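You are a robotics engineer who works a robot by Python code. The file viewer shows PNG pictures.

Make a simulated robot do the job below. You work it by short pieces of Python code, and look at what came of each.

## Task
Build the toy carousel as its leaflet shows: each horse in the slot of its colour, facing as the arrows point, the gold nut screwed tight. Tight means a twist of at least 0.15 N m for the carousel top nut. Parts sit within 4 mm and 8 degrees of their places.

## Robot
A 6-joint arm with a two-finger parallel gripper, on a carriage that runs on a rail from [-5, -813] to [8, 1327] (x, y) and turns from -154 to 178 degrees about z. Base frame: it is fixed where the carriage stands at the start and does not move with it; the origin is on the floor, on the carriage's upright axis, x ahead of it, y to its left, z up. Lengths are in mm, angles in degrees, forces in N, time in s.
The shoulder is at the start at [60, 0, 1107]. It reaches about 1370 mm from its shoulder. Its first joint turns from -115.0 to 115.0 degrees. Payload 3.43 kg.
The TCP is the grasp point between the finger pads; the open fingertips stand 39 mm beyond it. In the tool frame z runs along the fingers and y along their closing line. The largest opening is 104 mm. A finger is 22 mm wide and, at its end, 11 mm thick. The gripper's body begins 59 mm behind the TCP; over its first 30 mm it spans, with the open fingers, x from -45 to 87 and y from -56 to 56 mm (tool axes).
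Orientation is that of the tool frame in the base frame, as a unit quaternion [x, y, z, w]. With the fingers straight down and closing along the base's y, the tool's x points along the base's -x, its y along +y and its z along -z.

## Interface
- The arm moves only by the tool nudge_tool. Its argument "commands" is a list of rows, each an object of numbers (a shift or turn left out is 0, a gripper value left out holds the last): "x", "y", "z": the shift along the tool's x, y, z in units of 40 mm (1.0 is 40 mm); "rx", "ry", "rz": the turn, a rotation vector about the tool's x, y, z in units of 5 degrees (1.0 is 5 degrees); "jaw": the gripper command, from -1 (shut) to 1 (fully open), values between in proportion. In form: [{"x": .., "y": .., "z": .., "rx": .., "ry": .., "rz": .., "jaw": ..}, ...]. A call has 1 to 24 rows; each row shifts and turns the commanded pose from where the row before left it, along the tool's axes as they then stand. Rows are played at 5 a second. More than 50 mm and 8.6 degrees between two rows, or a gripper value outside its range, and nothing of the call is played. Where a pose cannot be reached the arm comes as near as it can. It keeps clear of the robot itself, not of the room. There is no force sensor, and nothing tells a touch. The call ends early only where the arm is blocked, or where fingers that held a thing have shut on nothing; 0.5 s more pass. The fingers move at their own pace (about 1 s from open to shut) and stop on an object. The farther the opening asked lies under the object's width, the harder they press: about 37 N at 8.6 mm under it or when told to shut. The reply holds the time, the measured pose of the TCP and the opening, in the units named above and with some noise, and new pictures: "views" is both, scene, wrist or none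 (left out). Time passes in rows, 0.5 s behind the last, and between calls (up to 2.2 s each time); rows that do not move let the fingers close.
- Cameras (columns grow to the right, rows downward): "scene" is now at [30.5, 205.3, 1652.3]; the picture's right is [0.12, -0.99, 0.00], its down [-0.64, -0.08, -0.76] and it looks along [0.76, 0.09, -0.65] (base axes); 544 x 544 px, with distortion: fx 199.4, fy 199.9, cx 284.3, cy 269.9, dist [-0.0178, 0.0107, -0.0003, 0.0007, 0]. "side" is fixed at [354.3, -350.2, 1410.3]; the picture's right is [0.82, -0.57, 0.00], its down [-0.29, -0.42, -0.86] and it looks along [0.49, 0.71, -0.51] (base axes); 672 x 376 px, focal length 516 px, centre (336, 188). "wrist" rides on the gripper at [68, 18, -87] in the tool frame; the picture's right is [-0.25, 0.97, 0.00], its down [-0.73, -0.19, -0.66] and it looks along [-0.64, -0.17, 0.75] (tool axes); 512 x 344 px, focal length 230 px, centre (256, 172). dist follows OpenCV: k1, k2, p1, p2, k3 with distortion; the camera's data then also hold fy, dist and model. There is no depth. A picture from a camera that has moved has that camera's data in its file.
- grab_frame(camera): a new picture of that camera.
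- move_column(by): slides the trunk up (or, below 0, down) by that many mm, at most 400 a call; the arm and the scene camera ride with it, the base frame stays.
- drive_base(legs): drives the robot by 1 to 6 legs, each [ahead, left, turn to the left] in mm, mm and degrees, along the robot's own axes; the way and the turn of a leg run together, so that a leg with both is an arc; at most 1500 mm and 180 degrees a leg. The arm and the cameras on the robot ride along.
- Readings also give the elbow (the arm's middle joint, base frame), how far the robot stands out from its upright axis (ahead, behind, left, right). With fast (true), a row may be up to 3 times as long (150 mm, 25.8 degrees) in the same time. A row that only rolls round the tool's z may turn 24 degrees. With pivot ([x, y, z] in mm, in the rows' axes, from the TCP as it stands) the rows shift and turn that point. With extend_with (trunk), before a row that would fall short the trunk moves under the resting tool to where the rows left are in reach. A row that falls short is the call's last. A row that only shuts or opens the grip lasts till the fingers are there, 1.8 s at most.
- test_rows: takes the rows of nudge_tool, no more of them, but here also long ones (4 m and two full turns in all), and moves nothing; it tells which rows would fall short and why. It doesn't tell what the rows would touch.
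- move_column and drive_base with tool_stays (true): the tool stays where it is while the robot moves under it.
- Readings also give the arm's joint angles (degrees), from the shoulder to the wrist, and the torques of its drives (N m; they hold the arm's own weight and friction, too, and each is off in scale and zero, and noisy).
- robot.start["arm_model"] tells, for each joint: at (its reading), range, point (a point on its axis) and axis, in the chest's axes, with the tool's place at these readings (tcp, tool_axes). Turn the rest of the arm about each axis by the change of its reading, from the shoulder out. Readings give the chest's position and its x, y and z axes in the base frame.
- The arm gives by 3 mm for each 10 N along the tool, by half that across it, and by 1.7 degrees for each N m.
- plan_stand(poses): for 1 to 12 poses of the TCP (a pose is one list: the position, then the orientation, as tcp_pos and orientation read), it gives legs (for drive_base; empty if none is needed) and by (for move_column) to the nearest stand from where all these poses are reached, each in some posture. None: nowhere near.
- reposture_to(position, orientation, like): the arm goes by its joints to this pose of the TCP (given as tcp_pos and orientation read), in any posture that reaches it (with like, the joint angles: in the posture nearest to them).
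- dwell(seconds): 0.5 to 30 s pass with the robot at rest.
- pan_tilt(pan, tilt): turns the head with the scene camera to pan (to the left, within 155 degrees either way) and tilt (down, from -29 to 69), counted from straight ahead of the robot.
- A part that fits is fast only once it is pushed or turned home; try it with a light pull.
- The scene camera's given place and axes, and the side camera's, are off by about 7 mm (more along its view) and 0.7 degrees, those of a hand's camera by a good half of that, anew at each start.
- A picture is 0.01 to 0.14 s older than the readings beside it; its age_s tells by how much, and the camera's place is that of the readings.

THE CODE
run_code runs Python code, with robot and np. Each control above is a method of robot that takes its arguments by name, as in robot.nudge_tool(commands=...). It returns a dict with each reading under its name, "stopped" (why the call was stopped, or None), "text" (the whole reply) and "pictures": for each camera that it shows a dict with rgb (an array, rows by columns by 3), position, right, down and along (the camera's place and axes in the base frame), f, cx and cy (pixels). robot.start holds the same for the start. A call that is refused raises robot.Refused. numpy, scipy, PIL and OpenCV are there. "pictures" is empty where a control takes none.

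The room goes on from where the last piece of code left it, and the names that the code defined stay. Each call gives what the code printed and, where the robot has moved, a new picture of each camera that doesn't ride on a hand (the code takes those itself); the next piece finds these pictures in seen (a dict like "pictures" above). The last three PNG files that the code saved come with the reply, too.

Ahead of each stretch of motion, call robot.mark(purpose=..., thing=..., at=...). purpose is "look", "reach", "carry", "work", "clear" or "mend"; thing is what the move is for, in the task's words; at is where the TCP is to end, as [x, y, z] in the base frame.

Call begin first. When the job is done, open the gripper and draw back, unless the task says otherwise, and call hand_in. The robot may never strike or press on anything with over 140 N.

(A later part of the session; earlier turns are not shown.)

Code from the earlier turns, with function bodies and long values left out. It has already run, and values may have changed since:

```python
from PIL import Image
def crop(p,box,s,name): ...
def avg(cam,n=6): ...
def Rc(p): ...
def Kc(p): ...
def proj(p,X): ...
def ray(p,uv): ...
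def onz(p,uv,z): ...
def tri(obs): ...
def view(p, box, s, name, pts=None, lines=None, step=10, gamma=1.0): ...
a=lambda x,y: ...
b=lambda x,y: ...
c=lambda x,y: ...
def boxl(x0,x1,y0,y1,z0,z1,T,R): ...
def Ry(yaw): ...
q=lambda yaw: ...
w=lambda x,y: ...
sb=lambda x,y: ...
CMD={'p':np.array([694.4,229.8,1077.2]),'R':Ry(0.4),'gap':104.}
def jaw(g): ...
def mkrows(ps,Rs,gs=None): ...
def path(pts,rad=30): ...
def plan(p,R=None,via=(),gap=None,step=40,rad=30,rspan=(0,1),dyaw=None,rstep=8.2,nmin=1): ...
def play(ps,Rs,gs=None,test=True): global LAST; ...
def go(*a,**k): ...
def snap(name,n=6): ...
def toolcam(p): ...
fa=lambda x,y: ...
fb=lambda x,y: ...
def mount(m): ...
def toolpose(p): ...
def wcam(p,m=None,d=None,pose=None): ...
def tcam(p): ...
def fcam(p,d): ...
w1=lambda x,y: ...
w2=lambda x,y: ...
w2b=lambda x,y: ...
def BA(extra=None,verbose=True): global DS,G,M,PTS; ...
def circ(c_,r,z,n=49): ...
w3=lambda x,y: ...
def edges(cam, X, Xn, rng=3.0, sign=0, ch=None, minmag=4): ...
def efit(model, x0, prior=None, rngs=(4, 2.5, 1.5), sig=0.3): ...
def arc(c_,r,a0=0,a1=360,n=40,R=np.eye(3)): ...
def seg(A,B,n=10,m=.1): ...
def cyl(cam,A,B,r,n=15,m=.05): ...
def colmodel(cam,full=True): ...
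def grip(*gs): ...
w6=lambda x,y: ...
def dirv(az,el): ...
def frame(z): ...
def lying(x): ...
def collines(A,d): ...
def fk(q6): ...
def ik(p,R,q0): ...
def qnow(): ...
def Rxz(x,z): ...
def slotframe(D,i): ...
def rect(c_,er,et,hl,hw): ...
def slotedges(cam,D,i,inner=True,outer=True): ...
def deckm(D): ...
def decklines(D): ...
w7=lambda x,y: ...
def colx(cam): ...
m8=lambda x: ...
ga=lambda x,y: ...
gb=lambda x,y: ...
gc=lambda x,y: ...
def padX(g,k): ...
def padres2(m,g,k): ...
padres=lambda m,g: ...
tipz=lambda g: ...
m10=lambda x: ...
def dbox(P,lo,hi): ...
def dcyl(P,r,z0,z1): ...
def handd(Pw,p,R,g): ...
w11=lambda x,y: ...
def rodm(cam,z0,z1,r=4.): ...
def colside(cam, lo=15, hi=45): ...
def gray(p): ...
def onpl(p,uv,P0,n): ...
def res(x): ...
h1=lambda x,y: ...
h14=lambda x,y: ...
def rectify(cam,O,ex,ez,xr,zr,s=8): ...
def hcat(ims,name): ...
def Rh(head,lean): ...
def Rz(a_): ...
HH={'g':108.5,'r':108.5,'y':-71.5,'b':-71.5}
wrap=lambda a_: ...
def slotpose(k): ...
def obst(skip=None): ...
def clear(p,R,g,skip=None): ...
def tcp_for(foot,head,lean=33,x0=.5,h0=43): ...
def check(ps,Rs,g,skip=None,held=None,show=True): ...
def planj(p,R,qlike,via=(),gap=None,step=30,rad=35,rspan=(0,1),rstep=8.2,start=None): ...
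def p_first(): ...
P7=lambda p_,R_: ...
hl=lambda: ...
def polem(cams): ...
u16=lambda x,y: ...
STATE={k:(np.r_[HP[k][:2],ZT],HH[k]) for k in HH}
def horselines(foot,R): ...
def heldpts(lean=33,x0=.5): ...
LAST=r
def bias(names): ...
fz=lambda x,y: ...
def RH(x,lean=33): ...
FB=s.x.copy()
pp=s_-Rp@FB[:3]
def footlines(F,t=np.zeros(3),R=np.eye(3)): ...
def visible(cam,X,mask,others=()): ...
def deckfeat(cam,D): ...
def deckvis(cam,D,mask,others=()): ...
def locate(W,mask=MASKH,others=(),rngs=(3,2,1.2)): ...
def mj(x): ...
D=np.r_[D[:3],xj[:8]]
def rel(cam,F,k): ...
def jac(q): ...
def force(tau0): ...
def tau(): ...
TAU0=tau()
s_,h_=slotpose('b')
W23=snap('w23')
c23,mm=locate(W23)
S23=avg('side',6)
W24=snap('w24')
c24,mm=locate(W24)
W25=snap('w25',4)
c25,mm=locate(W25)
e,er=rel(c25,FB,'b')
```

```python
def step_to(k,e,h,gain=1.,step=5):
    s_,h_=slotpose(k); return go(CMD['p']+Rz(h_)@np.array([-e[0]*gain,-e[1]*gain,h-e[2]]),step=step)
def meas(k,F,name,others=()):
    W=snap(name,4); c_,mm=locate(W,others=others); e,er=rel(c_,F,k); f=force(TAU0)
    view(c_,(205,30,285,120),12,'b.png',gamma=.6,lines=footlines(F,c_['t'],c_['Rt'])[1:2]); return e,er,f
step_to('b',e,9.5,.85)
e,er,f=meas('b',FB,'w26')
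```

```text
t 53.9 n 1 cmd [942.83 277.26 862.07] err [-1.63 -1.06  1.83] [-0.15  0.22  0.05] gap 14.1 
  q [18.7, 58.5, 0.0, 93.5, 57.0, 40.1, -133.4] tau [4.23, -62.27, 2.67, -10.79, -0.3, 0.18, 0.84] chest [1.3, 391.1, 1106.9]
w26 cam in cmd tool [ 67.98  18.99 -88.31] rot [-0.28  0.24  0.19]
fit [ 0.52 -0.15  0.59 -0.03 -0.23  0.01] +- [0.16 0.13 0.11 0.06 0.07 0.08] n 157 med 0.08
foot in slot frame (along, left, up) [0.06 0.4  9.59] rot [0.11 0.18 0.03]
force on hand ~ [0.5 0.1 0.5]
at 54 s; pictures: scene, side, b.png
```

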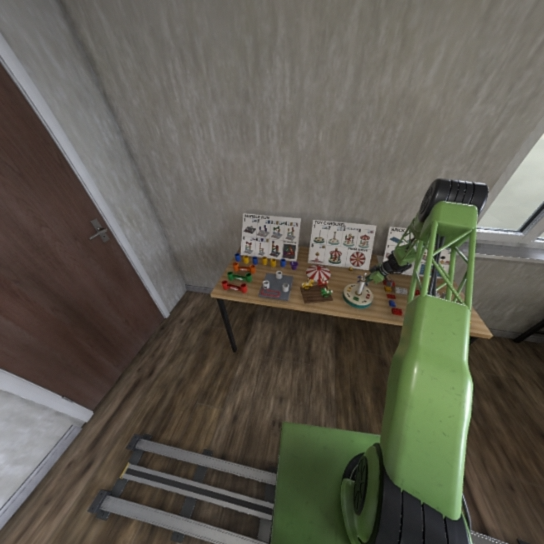

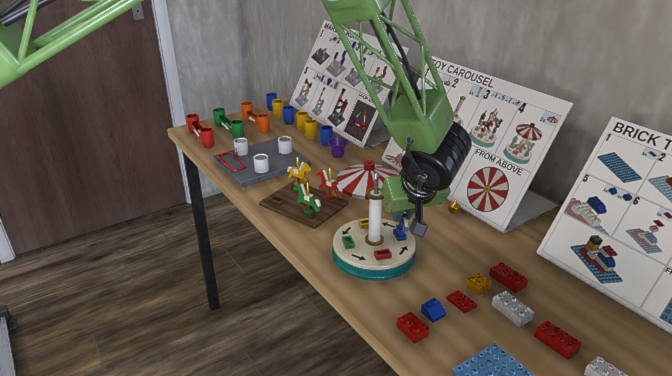

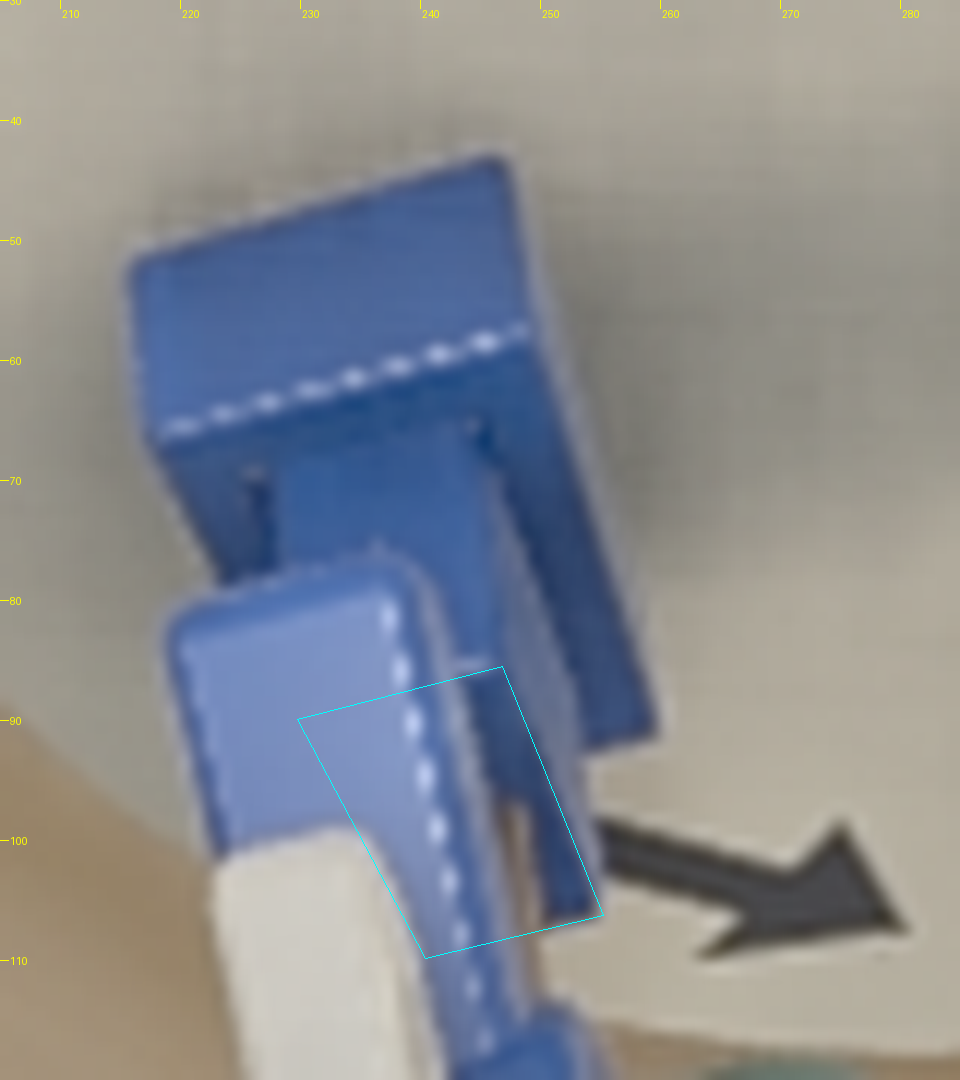

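```python
pc=np.array([942.3,276.6,853.0]); hd=dirv(h_,0)
play([pc+[0,0,5],pc,pc+[0,0,-5]+hd*1,pc+[0,0,-10]+hd*2],[CMD['R']]*4)
e,er,f=meas('b',FB,'w27'); Image.open('b.png').save('a.png')
play([pc+[0,0,-3]+hd*.6,pc+[0,0,1.8]],[CMD['R']]*2)
e,er,f=meas('b',FB,'w28')
```

```text
t 55.0 n 4 cmd [943.01 278.47 843.  ] err [-2.21 -2.87 10.9 ] [ 0.15  0.03 -0.06] gap 14.1 
  q [18.7, 59.3, 0.0, 93.3, 58.0, 39.9, -134.5] tau [2.19, -39.81, 2.84, -5.35, -1.48, -1.65, 0.87] chest [2.4, 391.1, 1107.7]
w27 cam in cmd tool [ 63.97  18.63 -95.44] rot [-0.06  0.01  0.08]
fit [ 0.47  0.1   1.    0.   -0.12 -0.02] +- [0.14 0.12 0.09 0.06 0.06 0.08] n 159 med 0.08
foot in slot frame (along, left, up) [ 0.55  0.34 -0.16] rot [-0.01 -0.04 -0.02]
force on hand ~ [-1.3 -2.  25.9]
t 55.7 n 2 cmd [942.3 276.6 854.8] err [ 0.1  1.1 -0.3] [-0.17  0.11 -0.14] gap 14.1 
  q [18.7, 59.0, 0.0, 93.5, 57.7, 39.6, -134.1] tau [4.01, -61.35, 2.86, -10.22, -0.3, 0.58, 0.82] chest [1.9, 391.2, 1107.7]
w28 cam in cmd tool [ 67.73  18.69 -87.39] rot [-0.05  0.36  0.22]
fit [ 0.    0.3   0.34  0.06 -0.17  0.05] +- [0.15 0.12 0.09 0.06 0.07 0.08] n 158 med 0.09
foot in slot frame (along, left, up) [1.04 0.42 0.58] rot [ 0.02  0.25 -0.08]
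force on hand ~ [ 1.8 -0.7  0.4]
at 56 s; pictures: scene, side, a.png, b.png
```

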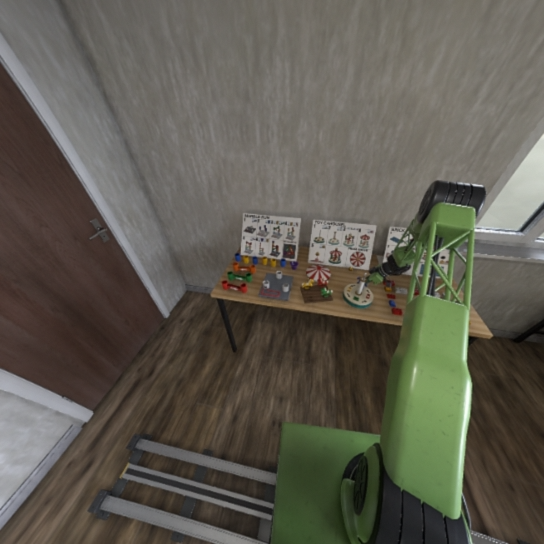

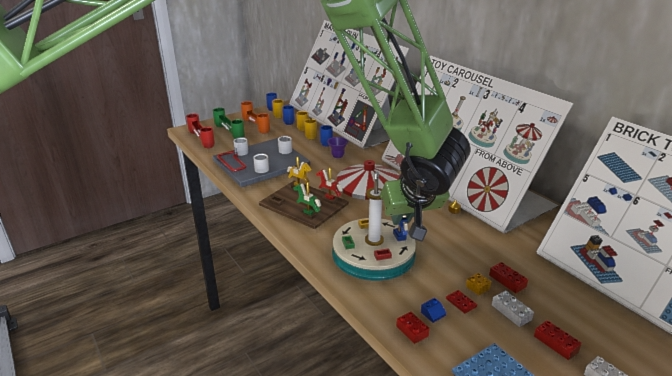

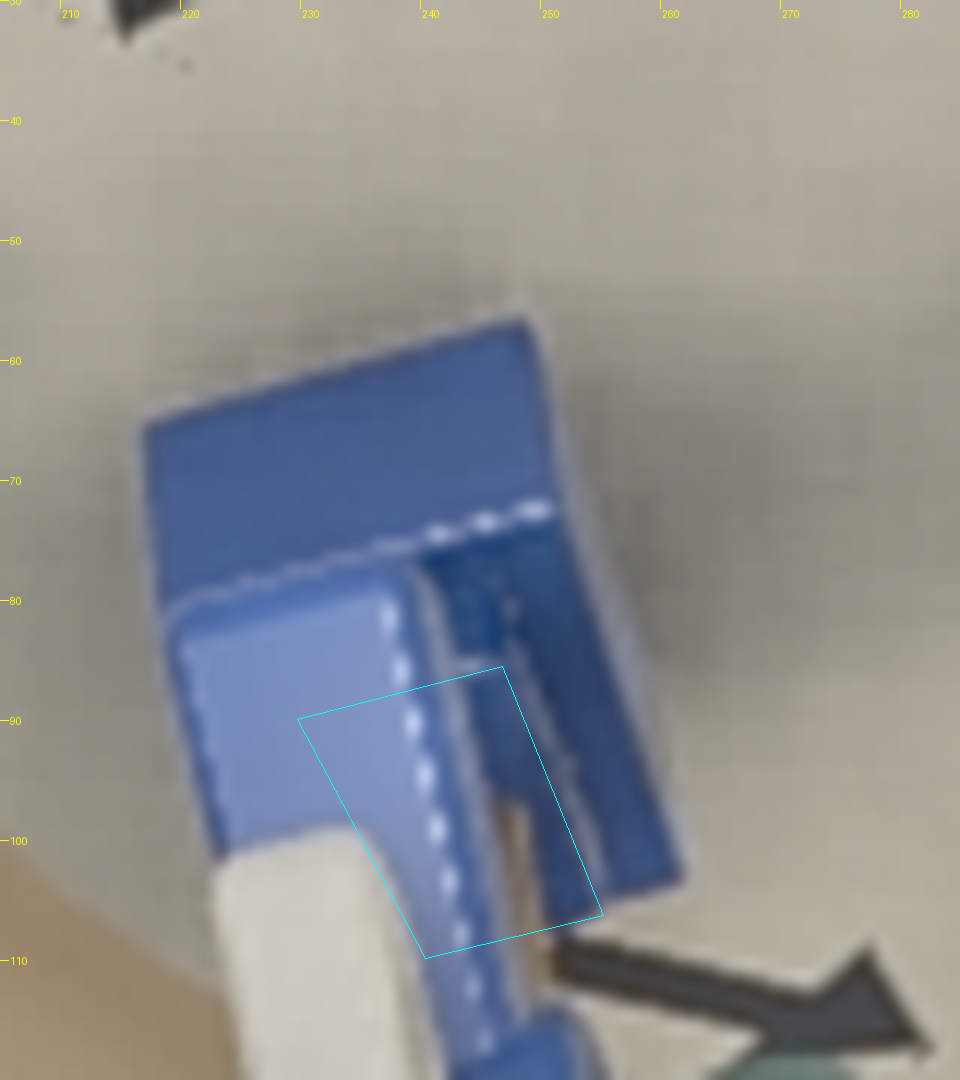

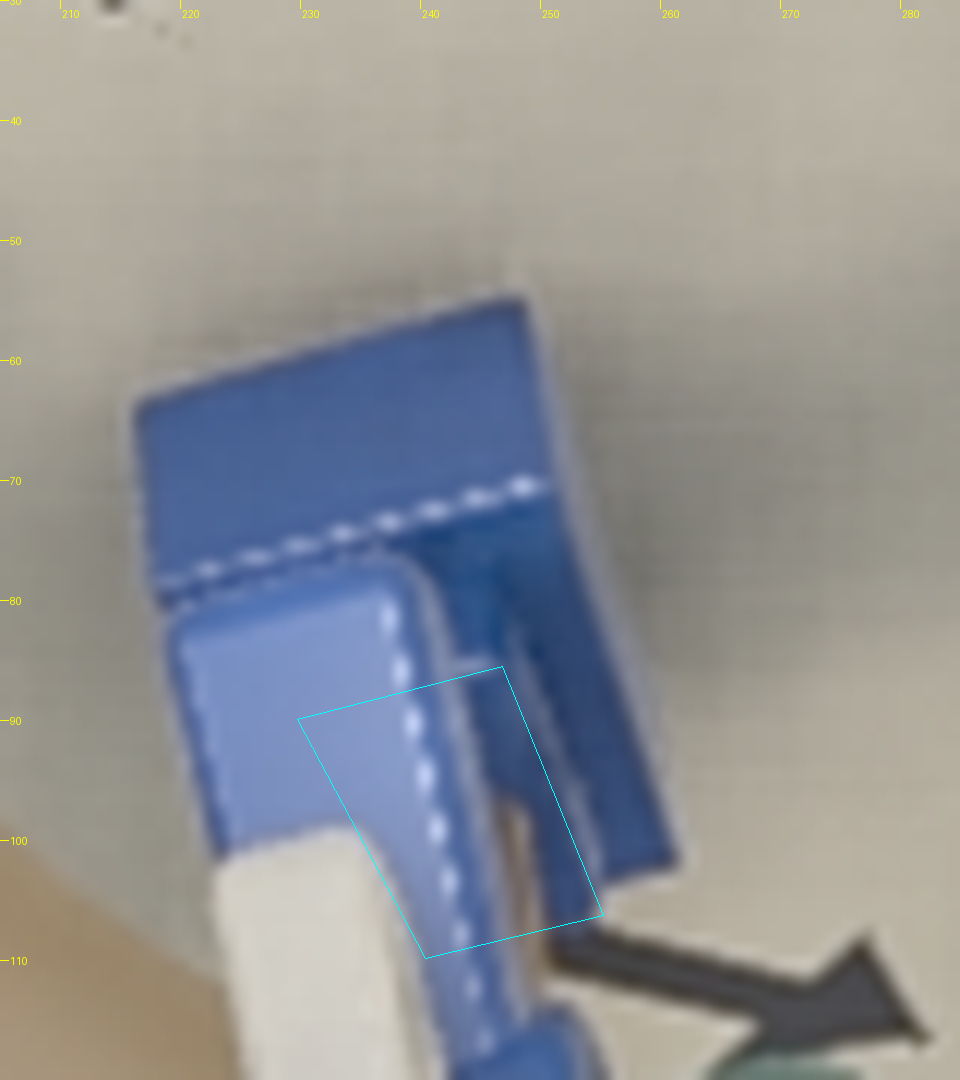

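```python
robot.mark(purpose='clear',thing='blue horse',at=list(pp+[0,0,115]))
tg=pc+[0,-.3,.3]
play([tg,tg],[CMD['R']]*2,[None,27])
STATE['b']=slotpose('b')
W29=snap('w29',4); view(W29,(180,30,420,240),4,'a.png',gamma=.8)
pg,Rg=tcp_for(*STATE['g'],30,-2); hov=pg+[0,0,30]
pl=planj(hov,Rg,[43,45,-147],via=[CMD['p']+[2,0,120],[925,400,982],hov+[0,0,115]],rad=35,step=32,rspan=(.2,.8))
check(pl[0],pl[1],28)
```

```text
t 56.4 n 2 cmd [942.3 276.3 853.3] err [-0.6 -0.8  1.5] [-0.17  0.11 -0.14] gap 26.6 
  q [18.7, 59.2, 0.0, 93.4, 57.7, 39.7, -134.2] tau [4.28, -62.98, 2.81, -10.86, -0.35, 0.18, 0.99] chest [1.9, 391.1, 1108.2]
w29 cam in cmd tool [ 67.19  18.39 -87.03] rot [-0.1   0.21  0.17]
wrist [  19.   53.   94.   53.   43. -128.] -> [   5.   51.  100.   39.   48. -141.] rows 15
[943. 276. 869.] [  19.   58.   93.   57.   40. -133.] 1.7 ('rod', 'body') 
[943. 276. 900.] [  19.   56.   94.   55.   41. -131.] 6.9 ('col', 'fing') 
[944. 276. 931.] [  19.   54.   94.   53.   43. -128.] 7.7 ('col', 'fing') 
[943. 282. 961.] [  18.   52.   94.   52.   43. -129.] 20.3 ('rod', 'fing') 
[939. 308. 975.] [  17.   51.   94.   50.   44. -130.] 15.7 ('rod', 'fing') 
[935. 339. 978.] [  15.   50.   95.   48.   45. -132.] 33.2 ('rod', 'fing') 
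[930. 369. 980.] [  13.   50.   95.   47.   45. -134.] 55.2 ('rod', 'cam') 
[920. 399. 981.] [  11.   50.   96.   45.   46. -135.] 44.5 ('rod', 'cam') 
[903. 425. 980.] [   9.   49.   97.   44.   46. -137.] 43.1 ('rod', 'cam') 
[883. 448. 978.] [   7.   49.   99.   42.   47. -138.] 51.0 ('rod', 'cam') 
[864. 469. 967.] [   6.   49.  100.   40.   48. -140.] 61.5 ('rod', 'cam') 
[858. 476. 938.] [   5.   51.  100.   40.   48. -142.] 53.2 ('rod', 'cam') 
[858. 476. 907.] [   5.   53.  100.   41.   46. -144.] 28.2 ('g', 'fing') 
[858. 476. 875.] [   5.   56.  100.   42.   44. -146.] 14.0 ('g', 'fing') 
[858. 476. 860.] [   5.   57.   99.   43.   44. -147.] 12.2 ('g', 'fing') 
every row is in reach
at 56 s; pictures: scene, side, a.png
```

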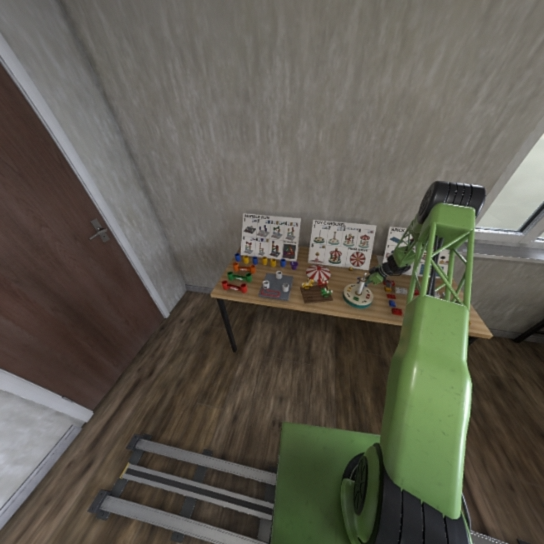

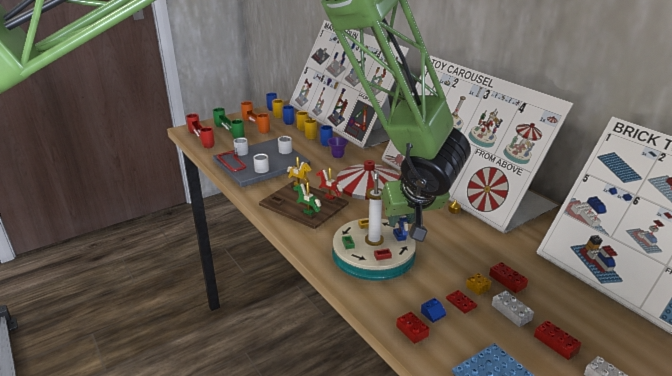

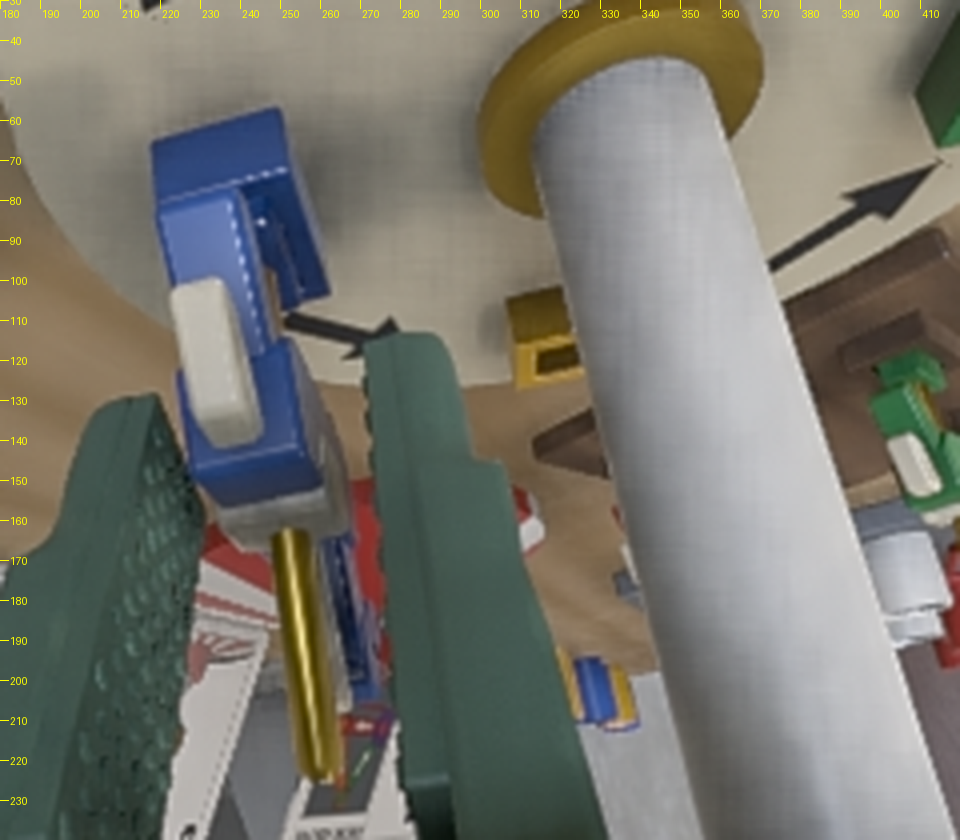

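```python
def handd(Pw,p,R,g):
    P=(Pw-p)@R; tz=tipz(g)
    return {'body':min(dbox(P,[-26,-57,-112],[26,57,-59]).min(),dbox(P,[-46,-19,-112],[0,19,-59]).min()),'cam':dbox(P,[26,-5,-120],[88,42,-66]).min(),'fl':dcyl(P,45,-150,-100).min(),'wr':dcyl(P,68,-280,-140).min(),
      'fing':min(dbox(P,[-11,g/2,-59],[11,g/2+14.5,tz]).min(),dbox(P,[-11,-g/2-14.5,-59],[11,-g/2,tz]).min())}
CH=np.array(LAST['chest position'])
robot.mark(purpose='reach',thing='green horse',at=list(pg))
play(pl[0],pl[1],[None]*6+[32]*(len(pl[0])-6))
W30=snap('w30'); S30=avg('side',6); c30=wcam(W30)
def horselines(foot,R):
    return boxl(-10.5,10.5,-4.8,4.8,17.3,17.3,foot,R)[:1]+boxl(-21,21,-6.5,6.5,56,56,foot,R)[:1]+[np.array([foot+R[:,2]*58,foot+R[:,2]*90])]
view(c30,(190,0,320,210),6,'a.png',gamma=.7,lines=horselines(STATE['g'][0],Rz(HH['g'])))
view(S30,(250,90,430,280),6,'c.png')
print(clear(pg,Rg,32,'g'))
```

```text
t 59.8 n 15 cmd [858.38 475.6  859.92] err [0.92 0.2  3.58] [-0.07  0.31  0.12] gap 31.7 
  q [4.9, 56.6, 0.0, 99.1, 42.1, 44.1, -145.8] tau [4.51, -61.42, 2.43, -10.37, -0.43, 0.28, 0.87] chest [2.1, 391.1, 1108.2]
w30 cam in cmd tool [ 67.07  15.56 -89.16] rot [-0.42  0.2  -0.04]
(np.float64(21.0), 'rod', 'wr')
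at 60 s; pictures: scene, side, a.png, c.png
```

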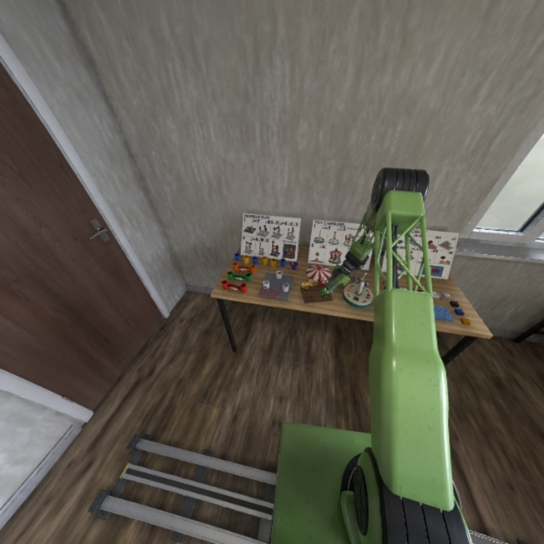

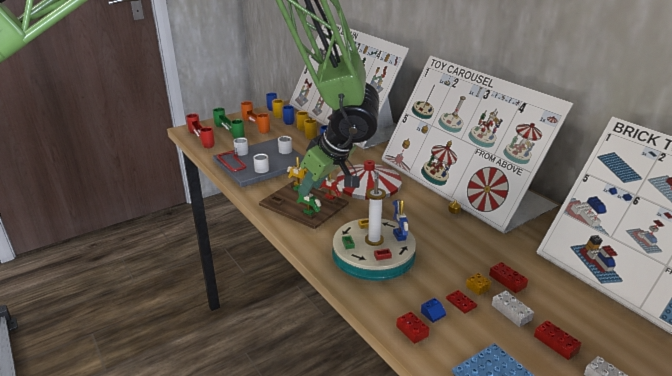

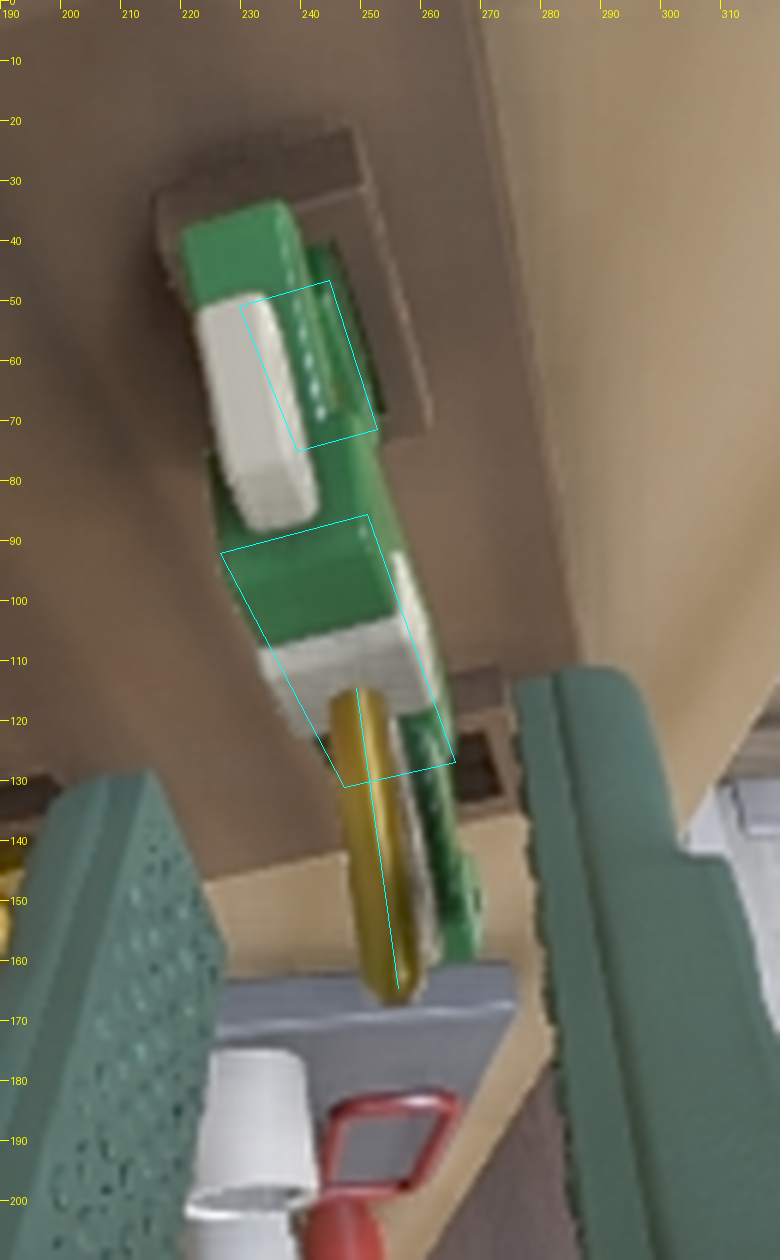

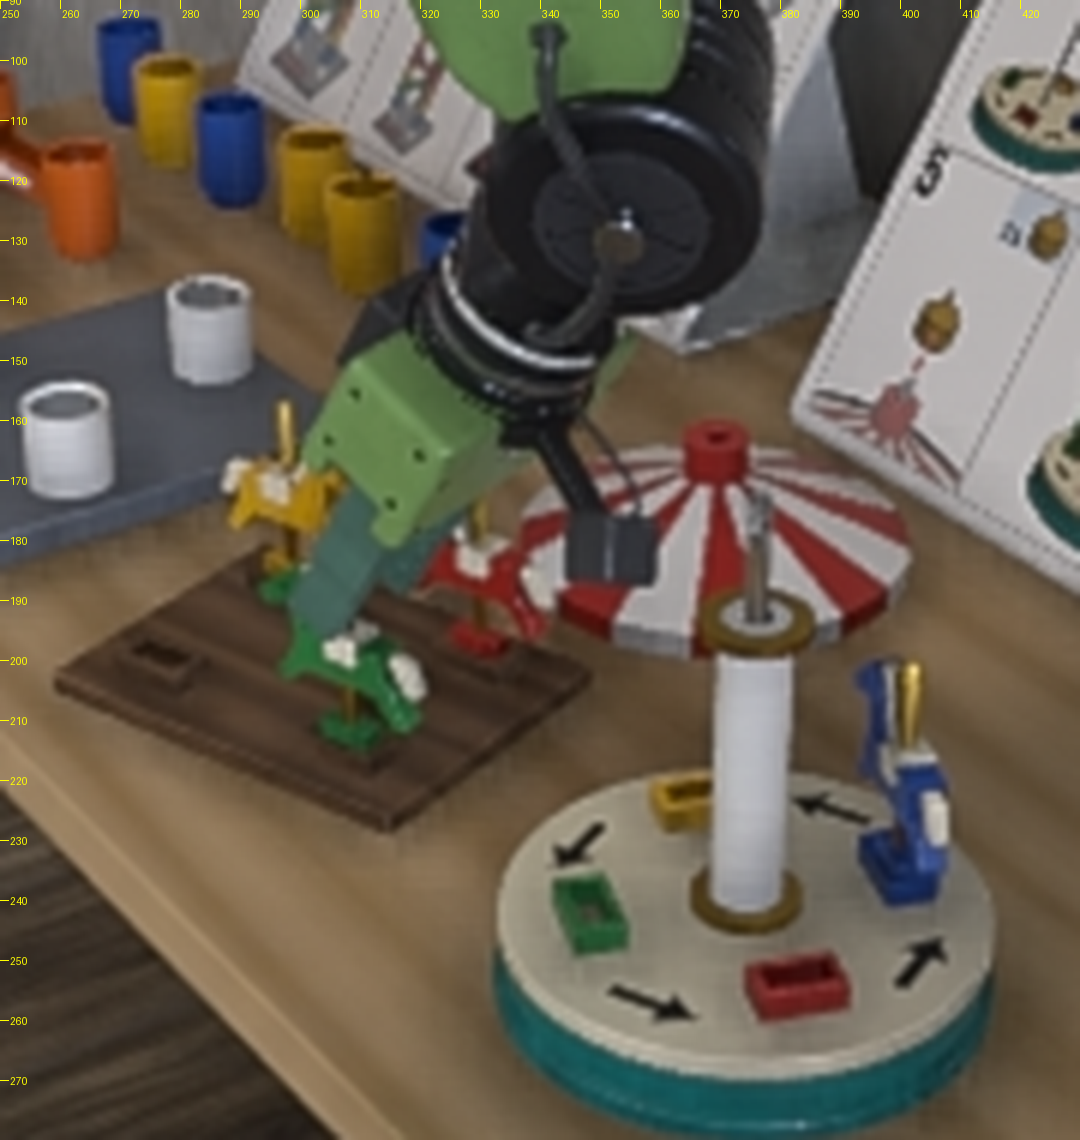

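```python
def descend_grip(k,pg,cam,lat=0.):
    err=cam['t']-CMD['p']; tg=pg-.7*err+CMD['R'][:,1]*lat; print('err',err)
    robot.mark(purpose='reach',thing=NAME[k],at=list(pg))
    ps,Rs,_=plan(tg,step=14); 
    return play(ps+[tg,tg],Rs+[Rs[-1]]*2,[None]*(len(ps)+1)+[0])
NAME={'g':'green horse','y':'yellow horse','r':'red horse'}
r=descend_grip('g',pg,c30,-.2)
W31=snap('w31'); c31=wcam(W31)
view(c31,(190,30,320,240),6,'a.png',gamma=.7,lines=horselines(STATE['g'][0],Rz(HH['g'])))
ft=(STATE['g'][0]+[0,0,3.1]-c31['t'])@c31['Rt']; print(ft)
FG=np.r_[ft[0],-.1,ft[2],0,0,0,FB[6:9],30]
s_,h_=slotpose('g'); Rp=Rz(h_)@RH(FG,30).T; pp=s_-Rp@FG[:3]; print(pp,h_)
pl=planj(pp+[0,0,15],Rp,[137,-46,-30],via=[CMD['p']+[0,0,140],[825,400,980],pp+[-5,2,120]],rad=40,step=28,rspan=(.2,.8))
check(pl[0],pl[1],14,'g',heldpts(30,-2))
```

```text
err [1.49 0.41 2.69]
t 61.6 n 6 cmd [857.53 475.37 828.04] err [ 1.17 -0.57  0.56] [-0.07  0.31  0.12] gap 14.0 
  q [5.0, 58.9, 0.0, 98.9, 43.6, 42.5, -147.9] tau [4.26, -61.43, 2.59, -9.85, -0.38, 0.27, 0.86] chest [2.0, 391.1, 1108.2]
w31 cam in cmd tool [ 67.91  16.3  -88.01] rot [-0.41  0.23  0.07]
[16.79 -0.07 57.64]
[850.51 337.92 852.97] -110.64581723286915
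wrist [   5.   54.  100.   41.   46. -144.] -> [  0.  51. 101. 142. -48. -36.] rows 34
[858. 475. 842.] [   5.   58.   99.   44.   43. -148.] 18.1 ('col', 'cam') (66.9, 'r')
[858. 475. 869.] [   5.   56.  100.   43.   44. -146.] 27.1 ('col', 'cam') (66.8, 'r')
[858. 475. 896.] [   5.   54.  100.   41.   45. -145.] 34.1 ('rod', 'cam') (70.0, 'r')
[858. 475. 908.] [   5.   53.  101.   44.   43. -141.] 40.6 ('rod', 'cam') (67.1, 'r')
[858. 475. 916.] [   5.   51.  103.   48.   39. -137.] 48.8 ('rod', 'cam') (65.2, 'r')
[858. 475. 924.] [   5.   50.  105.   52.   36. -133.] 61.9 ('rod', 'cam') (64.7, 'r')
[857. 475. 932.] [   5.   49.  107.   55.   32. -129.] 77.0 ('rod', 'cam') (65.8, 'r')
[857. 474. 940.] [   4.   48.  109.   59.   29. -125.] 86.1 ('r', 'fing') (68.9, 'r')
[856. 472. 948.] [   4.   47.  110.   63.   25. -121.] 93.9 ('r', 'fing') (72.1, 'r')
[855. 469. 955.] [   3.   46.  112.   67.   22. -117.] 102.1 ('rod', 'body') (77.2, 'r')
[853. 464. 962.] [   3.   45.  113.   70.   18. -113.] 103.8 ('rod', 'body') (83.8, 'r')
[850. 459. 966.] [   3.   44.  114.   74.   15. -109.] 106.7 ('rod', 'body') (91.6, 'r')
[847. 452. 970.] [   2.   43.  115.   78.   12. -105.] 111.4 ('rod', 'body') (99.1, 'r')
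[844. 445. 973.] [   2.   43.  116.   81.    8. -101.] 116.1 ('col', 'fing') (106.1, 'r')
[841. 438. 974.] [  2.  42. 117.  85.   5. -97.] 112.0 ('col', 'fing') (113.5, 'r')
[838. 431. 975.] [  1.  42. 117.  89.   1. -93.] 106.7 ('col', 'fing') (109.9, 'col')
[835. 423. 976.] [  1.  42. 118.  92.  -2. -89.] 101.0 ('col', 'fing') (98.8, 'col')
[833. 416. 977.] [  0.  42. 118.  96.  -5. -85.] 95.2 ('rod', 'fing') (88.3, 'col')
[831. 408. 978.] [  0.  42. 118. 100.  -9. -81.] 89.7 ('rod', 'fing') (78.7, 'col')
[831. 400. 978.] [ -0.  42. 117. 103. -12. -77.] 85.2 ('rod', 'fing') (69.9, 'col')
[831. 392. 978.] [ -0.  42. 117. 107. -16. -74.] 81.5 ('rod', 'fing') (61.1, 'rod')
[832. 384. 978.] [ -1.  43. 116. 111. -19. -70.] 78.4 ('rod', 'fing') (53.3, 'rod')
[833. 377. 977.] [ -1.  43. 115. 114. -22. -66.] 73.0 ('rod', 'fing') (48.0, 'rod')
[835. 369. 976.] [ -1.  44. 113. 118. -26. -62.] 64.2 ('rod', 'fing') (41.4, 'rod')
[838. 362. 975.] [ -1.  44. 112. 121. -29. -58.] 53.9 ('rod', 'fing') (38.1, 'rod')
[840. 355. 972.] [ -1.  45. 110. 125. -32. -54.] 44.2 ('rod', 'fing') (36.3, 'rod')
[843. 349. 968.] [ -0.  46. 108. 128. -36. -51.] 36.4 ('rod', 'fing') (33.1, 'col')
[844. 345. 962.] [ -0.  47. 106. 132. -39. -47.] 31.7 ('rod', 'fing') (31.2, 'col')
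[846. 341. 955.] [  0.  48. 104. 136. -42. -43.] 30.4 ('rod', 'fing') (32.4, 'col')
[847. 340. 947.] [  0.  50. 102. 139. -46. -39.] 26.5 ('col', 'fing') (36.2, 'col')
[847. 339. 936.] [  0.  51. 101. 142. -48. -36.] 19.3 ('col', 'fing') (32.4, 'col')
[849. 339. 909.] [  0.  53. 100. 141. -47. -34.] 15.7 ('col', 'fing') (30.4, 'col')
[850. 338. 882.] [  0.  55. 100. 140. -45. -33.] 16.5 ('col', 'fing') (31.8, 'col')
[851. 338. 868.] [  1.  56. 100. 139. -45. -32.] 17.7 ('rod', 'body') (31.6, 'col')
every row is in reach
at 62 s; pictures: scene, side, a.png
```

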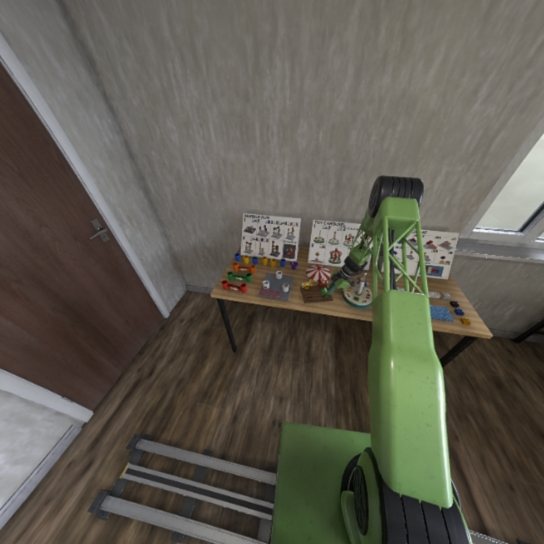

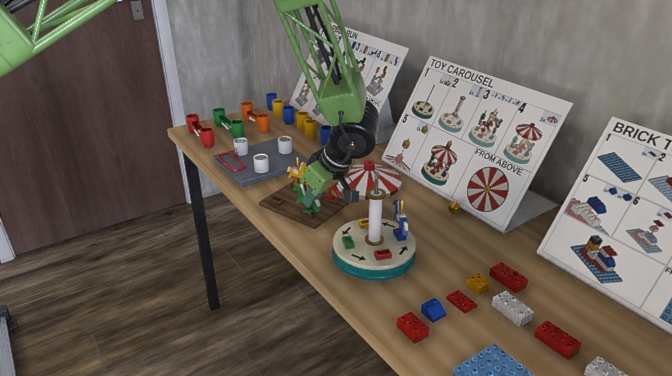

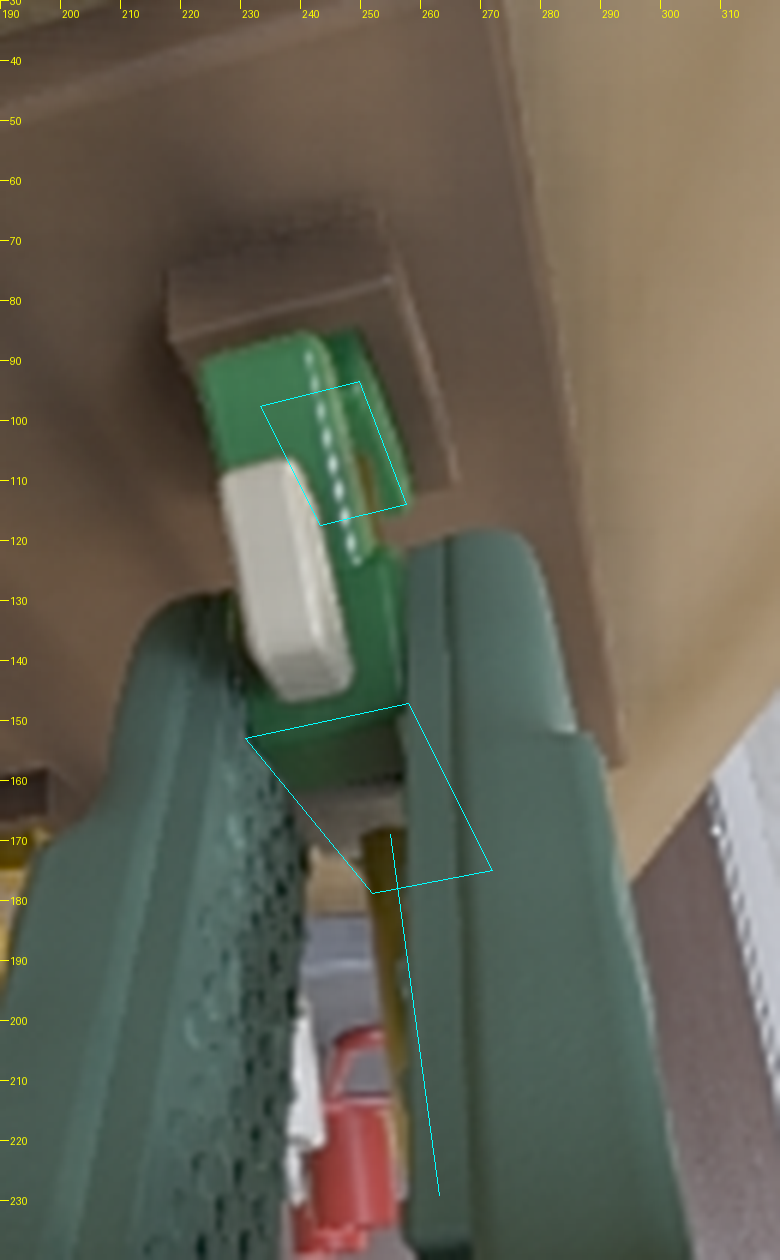

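```python
def carry(k,pp,Rp,qlike,vias,rspan,hh=17,split=None,lift=140,dry=False,held=None):
    p0=CMD['p'].copy(); R_0=CMD['R']; p1=p0+[0,0,11]
    ps,Rs,_=planj(pp+[0,0,hh],Rp,qlike,via=[p0+[0,0,lift]]+vias,rad=40,step=28,rspan=rspan,start=(p1,R_0,qnow()),rstep=8.3)
    ps=[p0+[0,0,3.5],p1]+ps; Rs=[R_0]*2+Rs
    if dry: return check(ps,Rs,14,k,held)
    robot.mark(purpose='carry',thing=NAME[k],at=list(pp))
    n=len(ps)
    if n>24:
        sp=max(n-24,split or 6); r=play(ps[:sp],Rs[:sp]); assert not r['stopped'] and r['finger_gap']>12
        ps,Rs=ps[sp:],Rs[sp:]
    return play(ps,Rs)
carry('g',pp,Rp,[137,-46,-30],[[825,400,980],pp+[-5,2,120]],(.18,.8))
W32=snap('w32'); S32=avg('side',8); c32=wcam(W32)
view(c32,(0,0,512,344),2.5,'a.png',step=20,lines=decklines(D),gamma=.8)
view(c32,(205,40,285,130),12,'b.png',gamma=.6)
view(fcam(S32,DS),(290,130,430,280),7,'c.png')
```

```text
wrist [   5.   54.  100.   41.   46. -144.] -> [  0.  51. 101. 142. -48. -36.] rows 33
t 64.4 n 11 cmd [855.41 470.47 952.77] err [-1.41 -0.97  1.23] [-0.1   0.29 -0.07] gap 14.0 
  q [3.7, 45.8, 0.0, 111.1, 64.0, 23.8, -118.0] tau [4.0, -53.3, 2.57, -11.43, -1.01, 0.02, 1.16] chest [1.7, 391.0, 1108.2]
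t 69.8 n 24 cmd [850.51 337.92 869.97] err [2.79 0.08 3.63] [-0.19  0.34  0.07] gap 14.0 
  q [0.5, 55.7, 0.0, 99.7, 139.9, -45.6, -32.6] tau [3.61, -59.6, 2.21, -10.03, -1.02, -0.74, 0.97] chest [1.8, 391.1, 1108.2]
w32 cam in cmd tool [ 67.17  19.2  -89.16] rot [ 0.26 -0.22 -0.04]
at 70 s; pictures: scene, side, a.png, b.png, c.png
```

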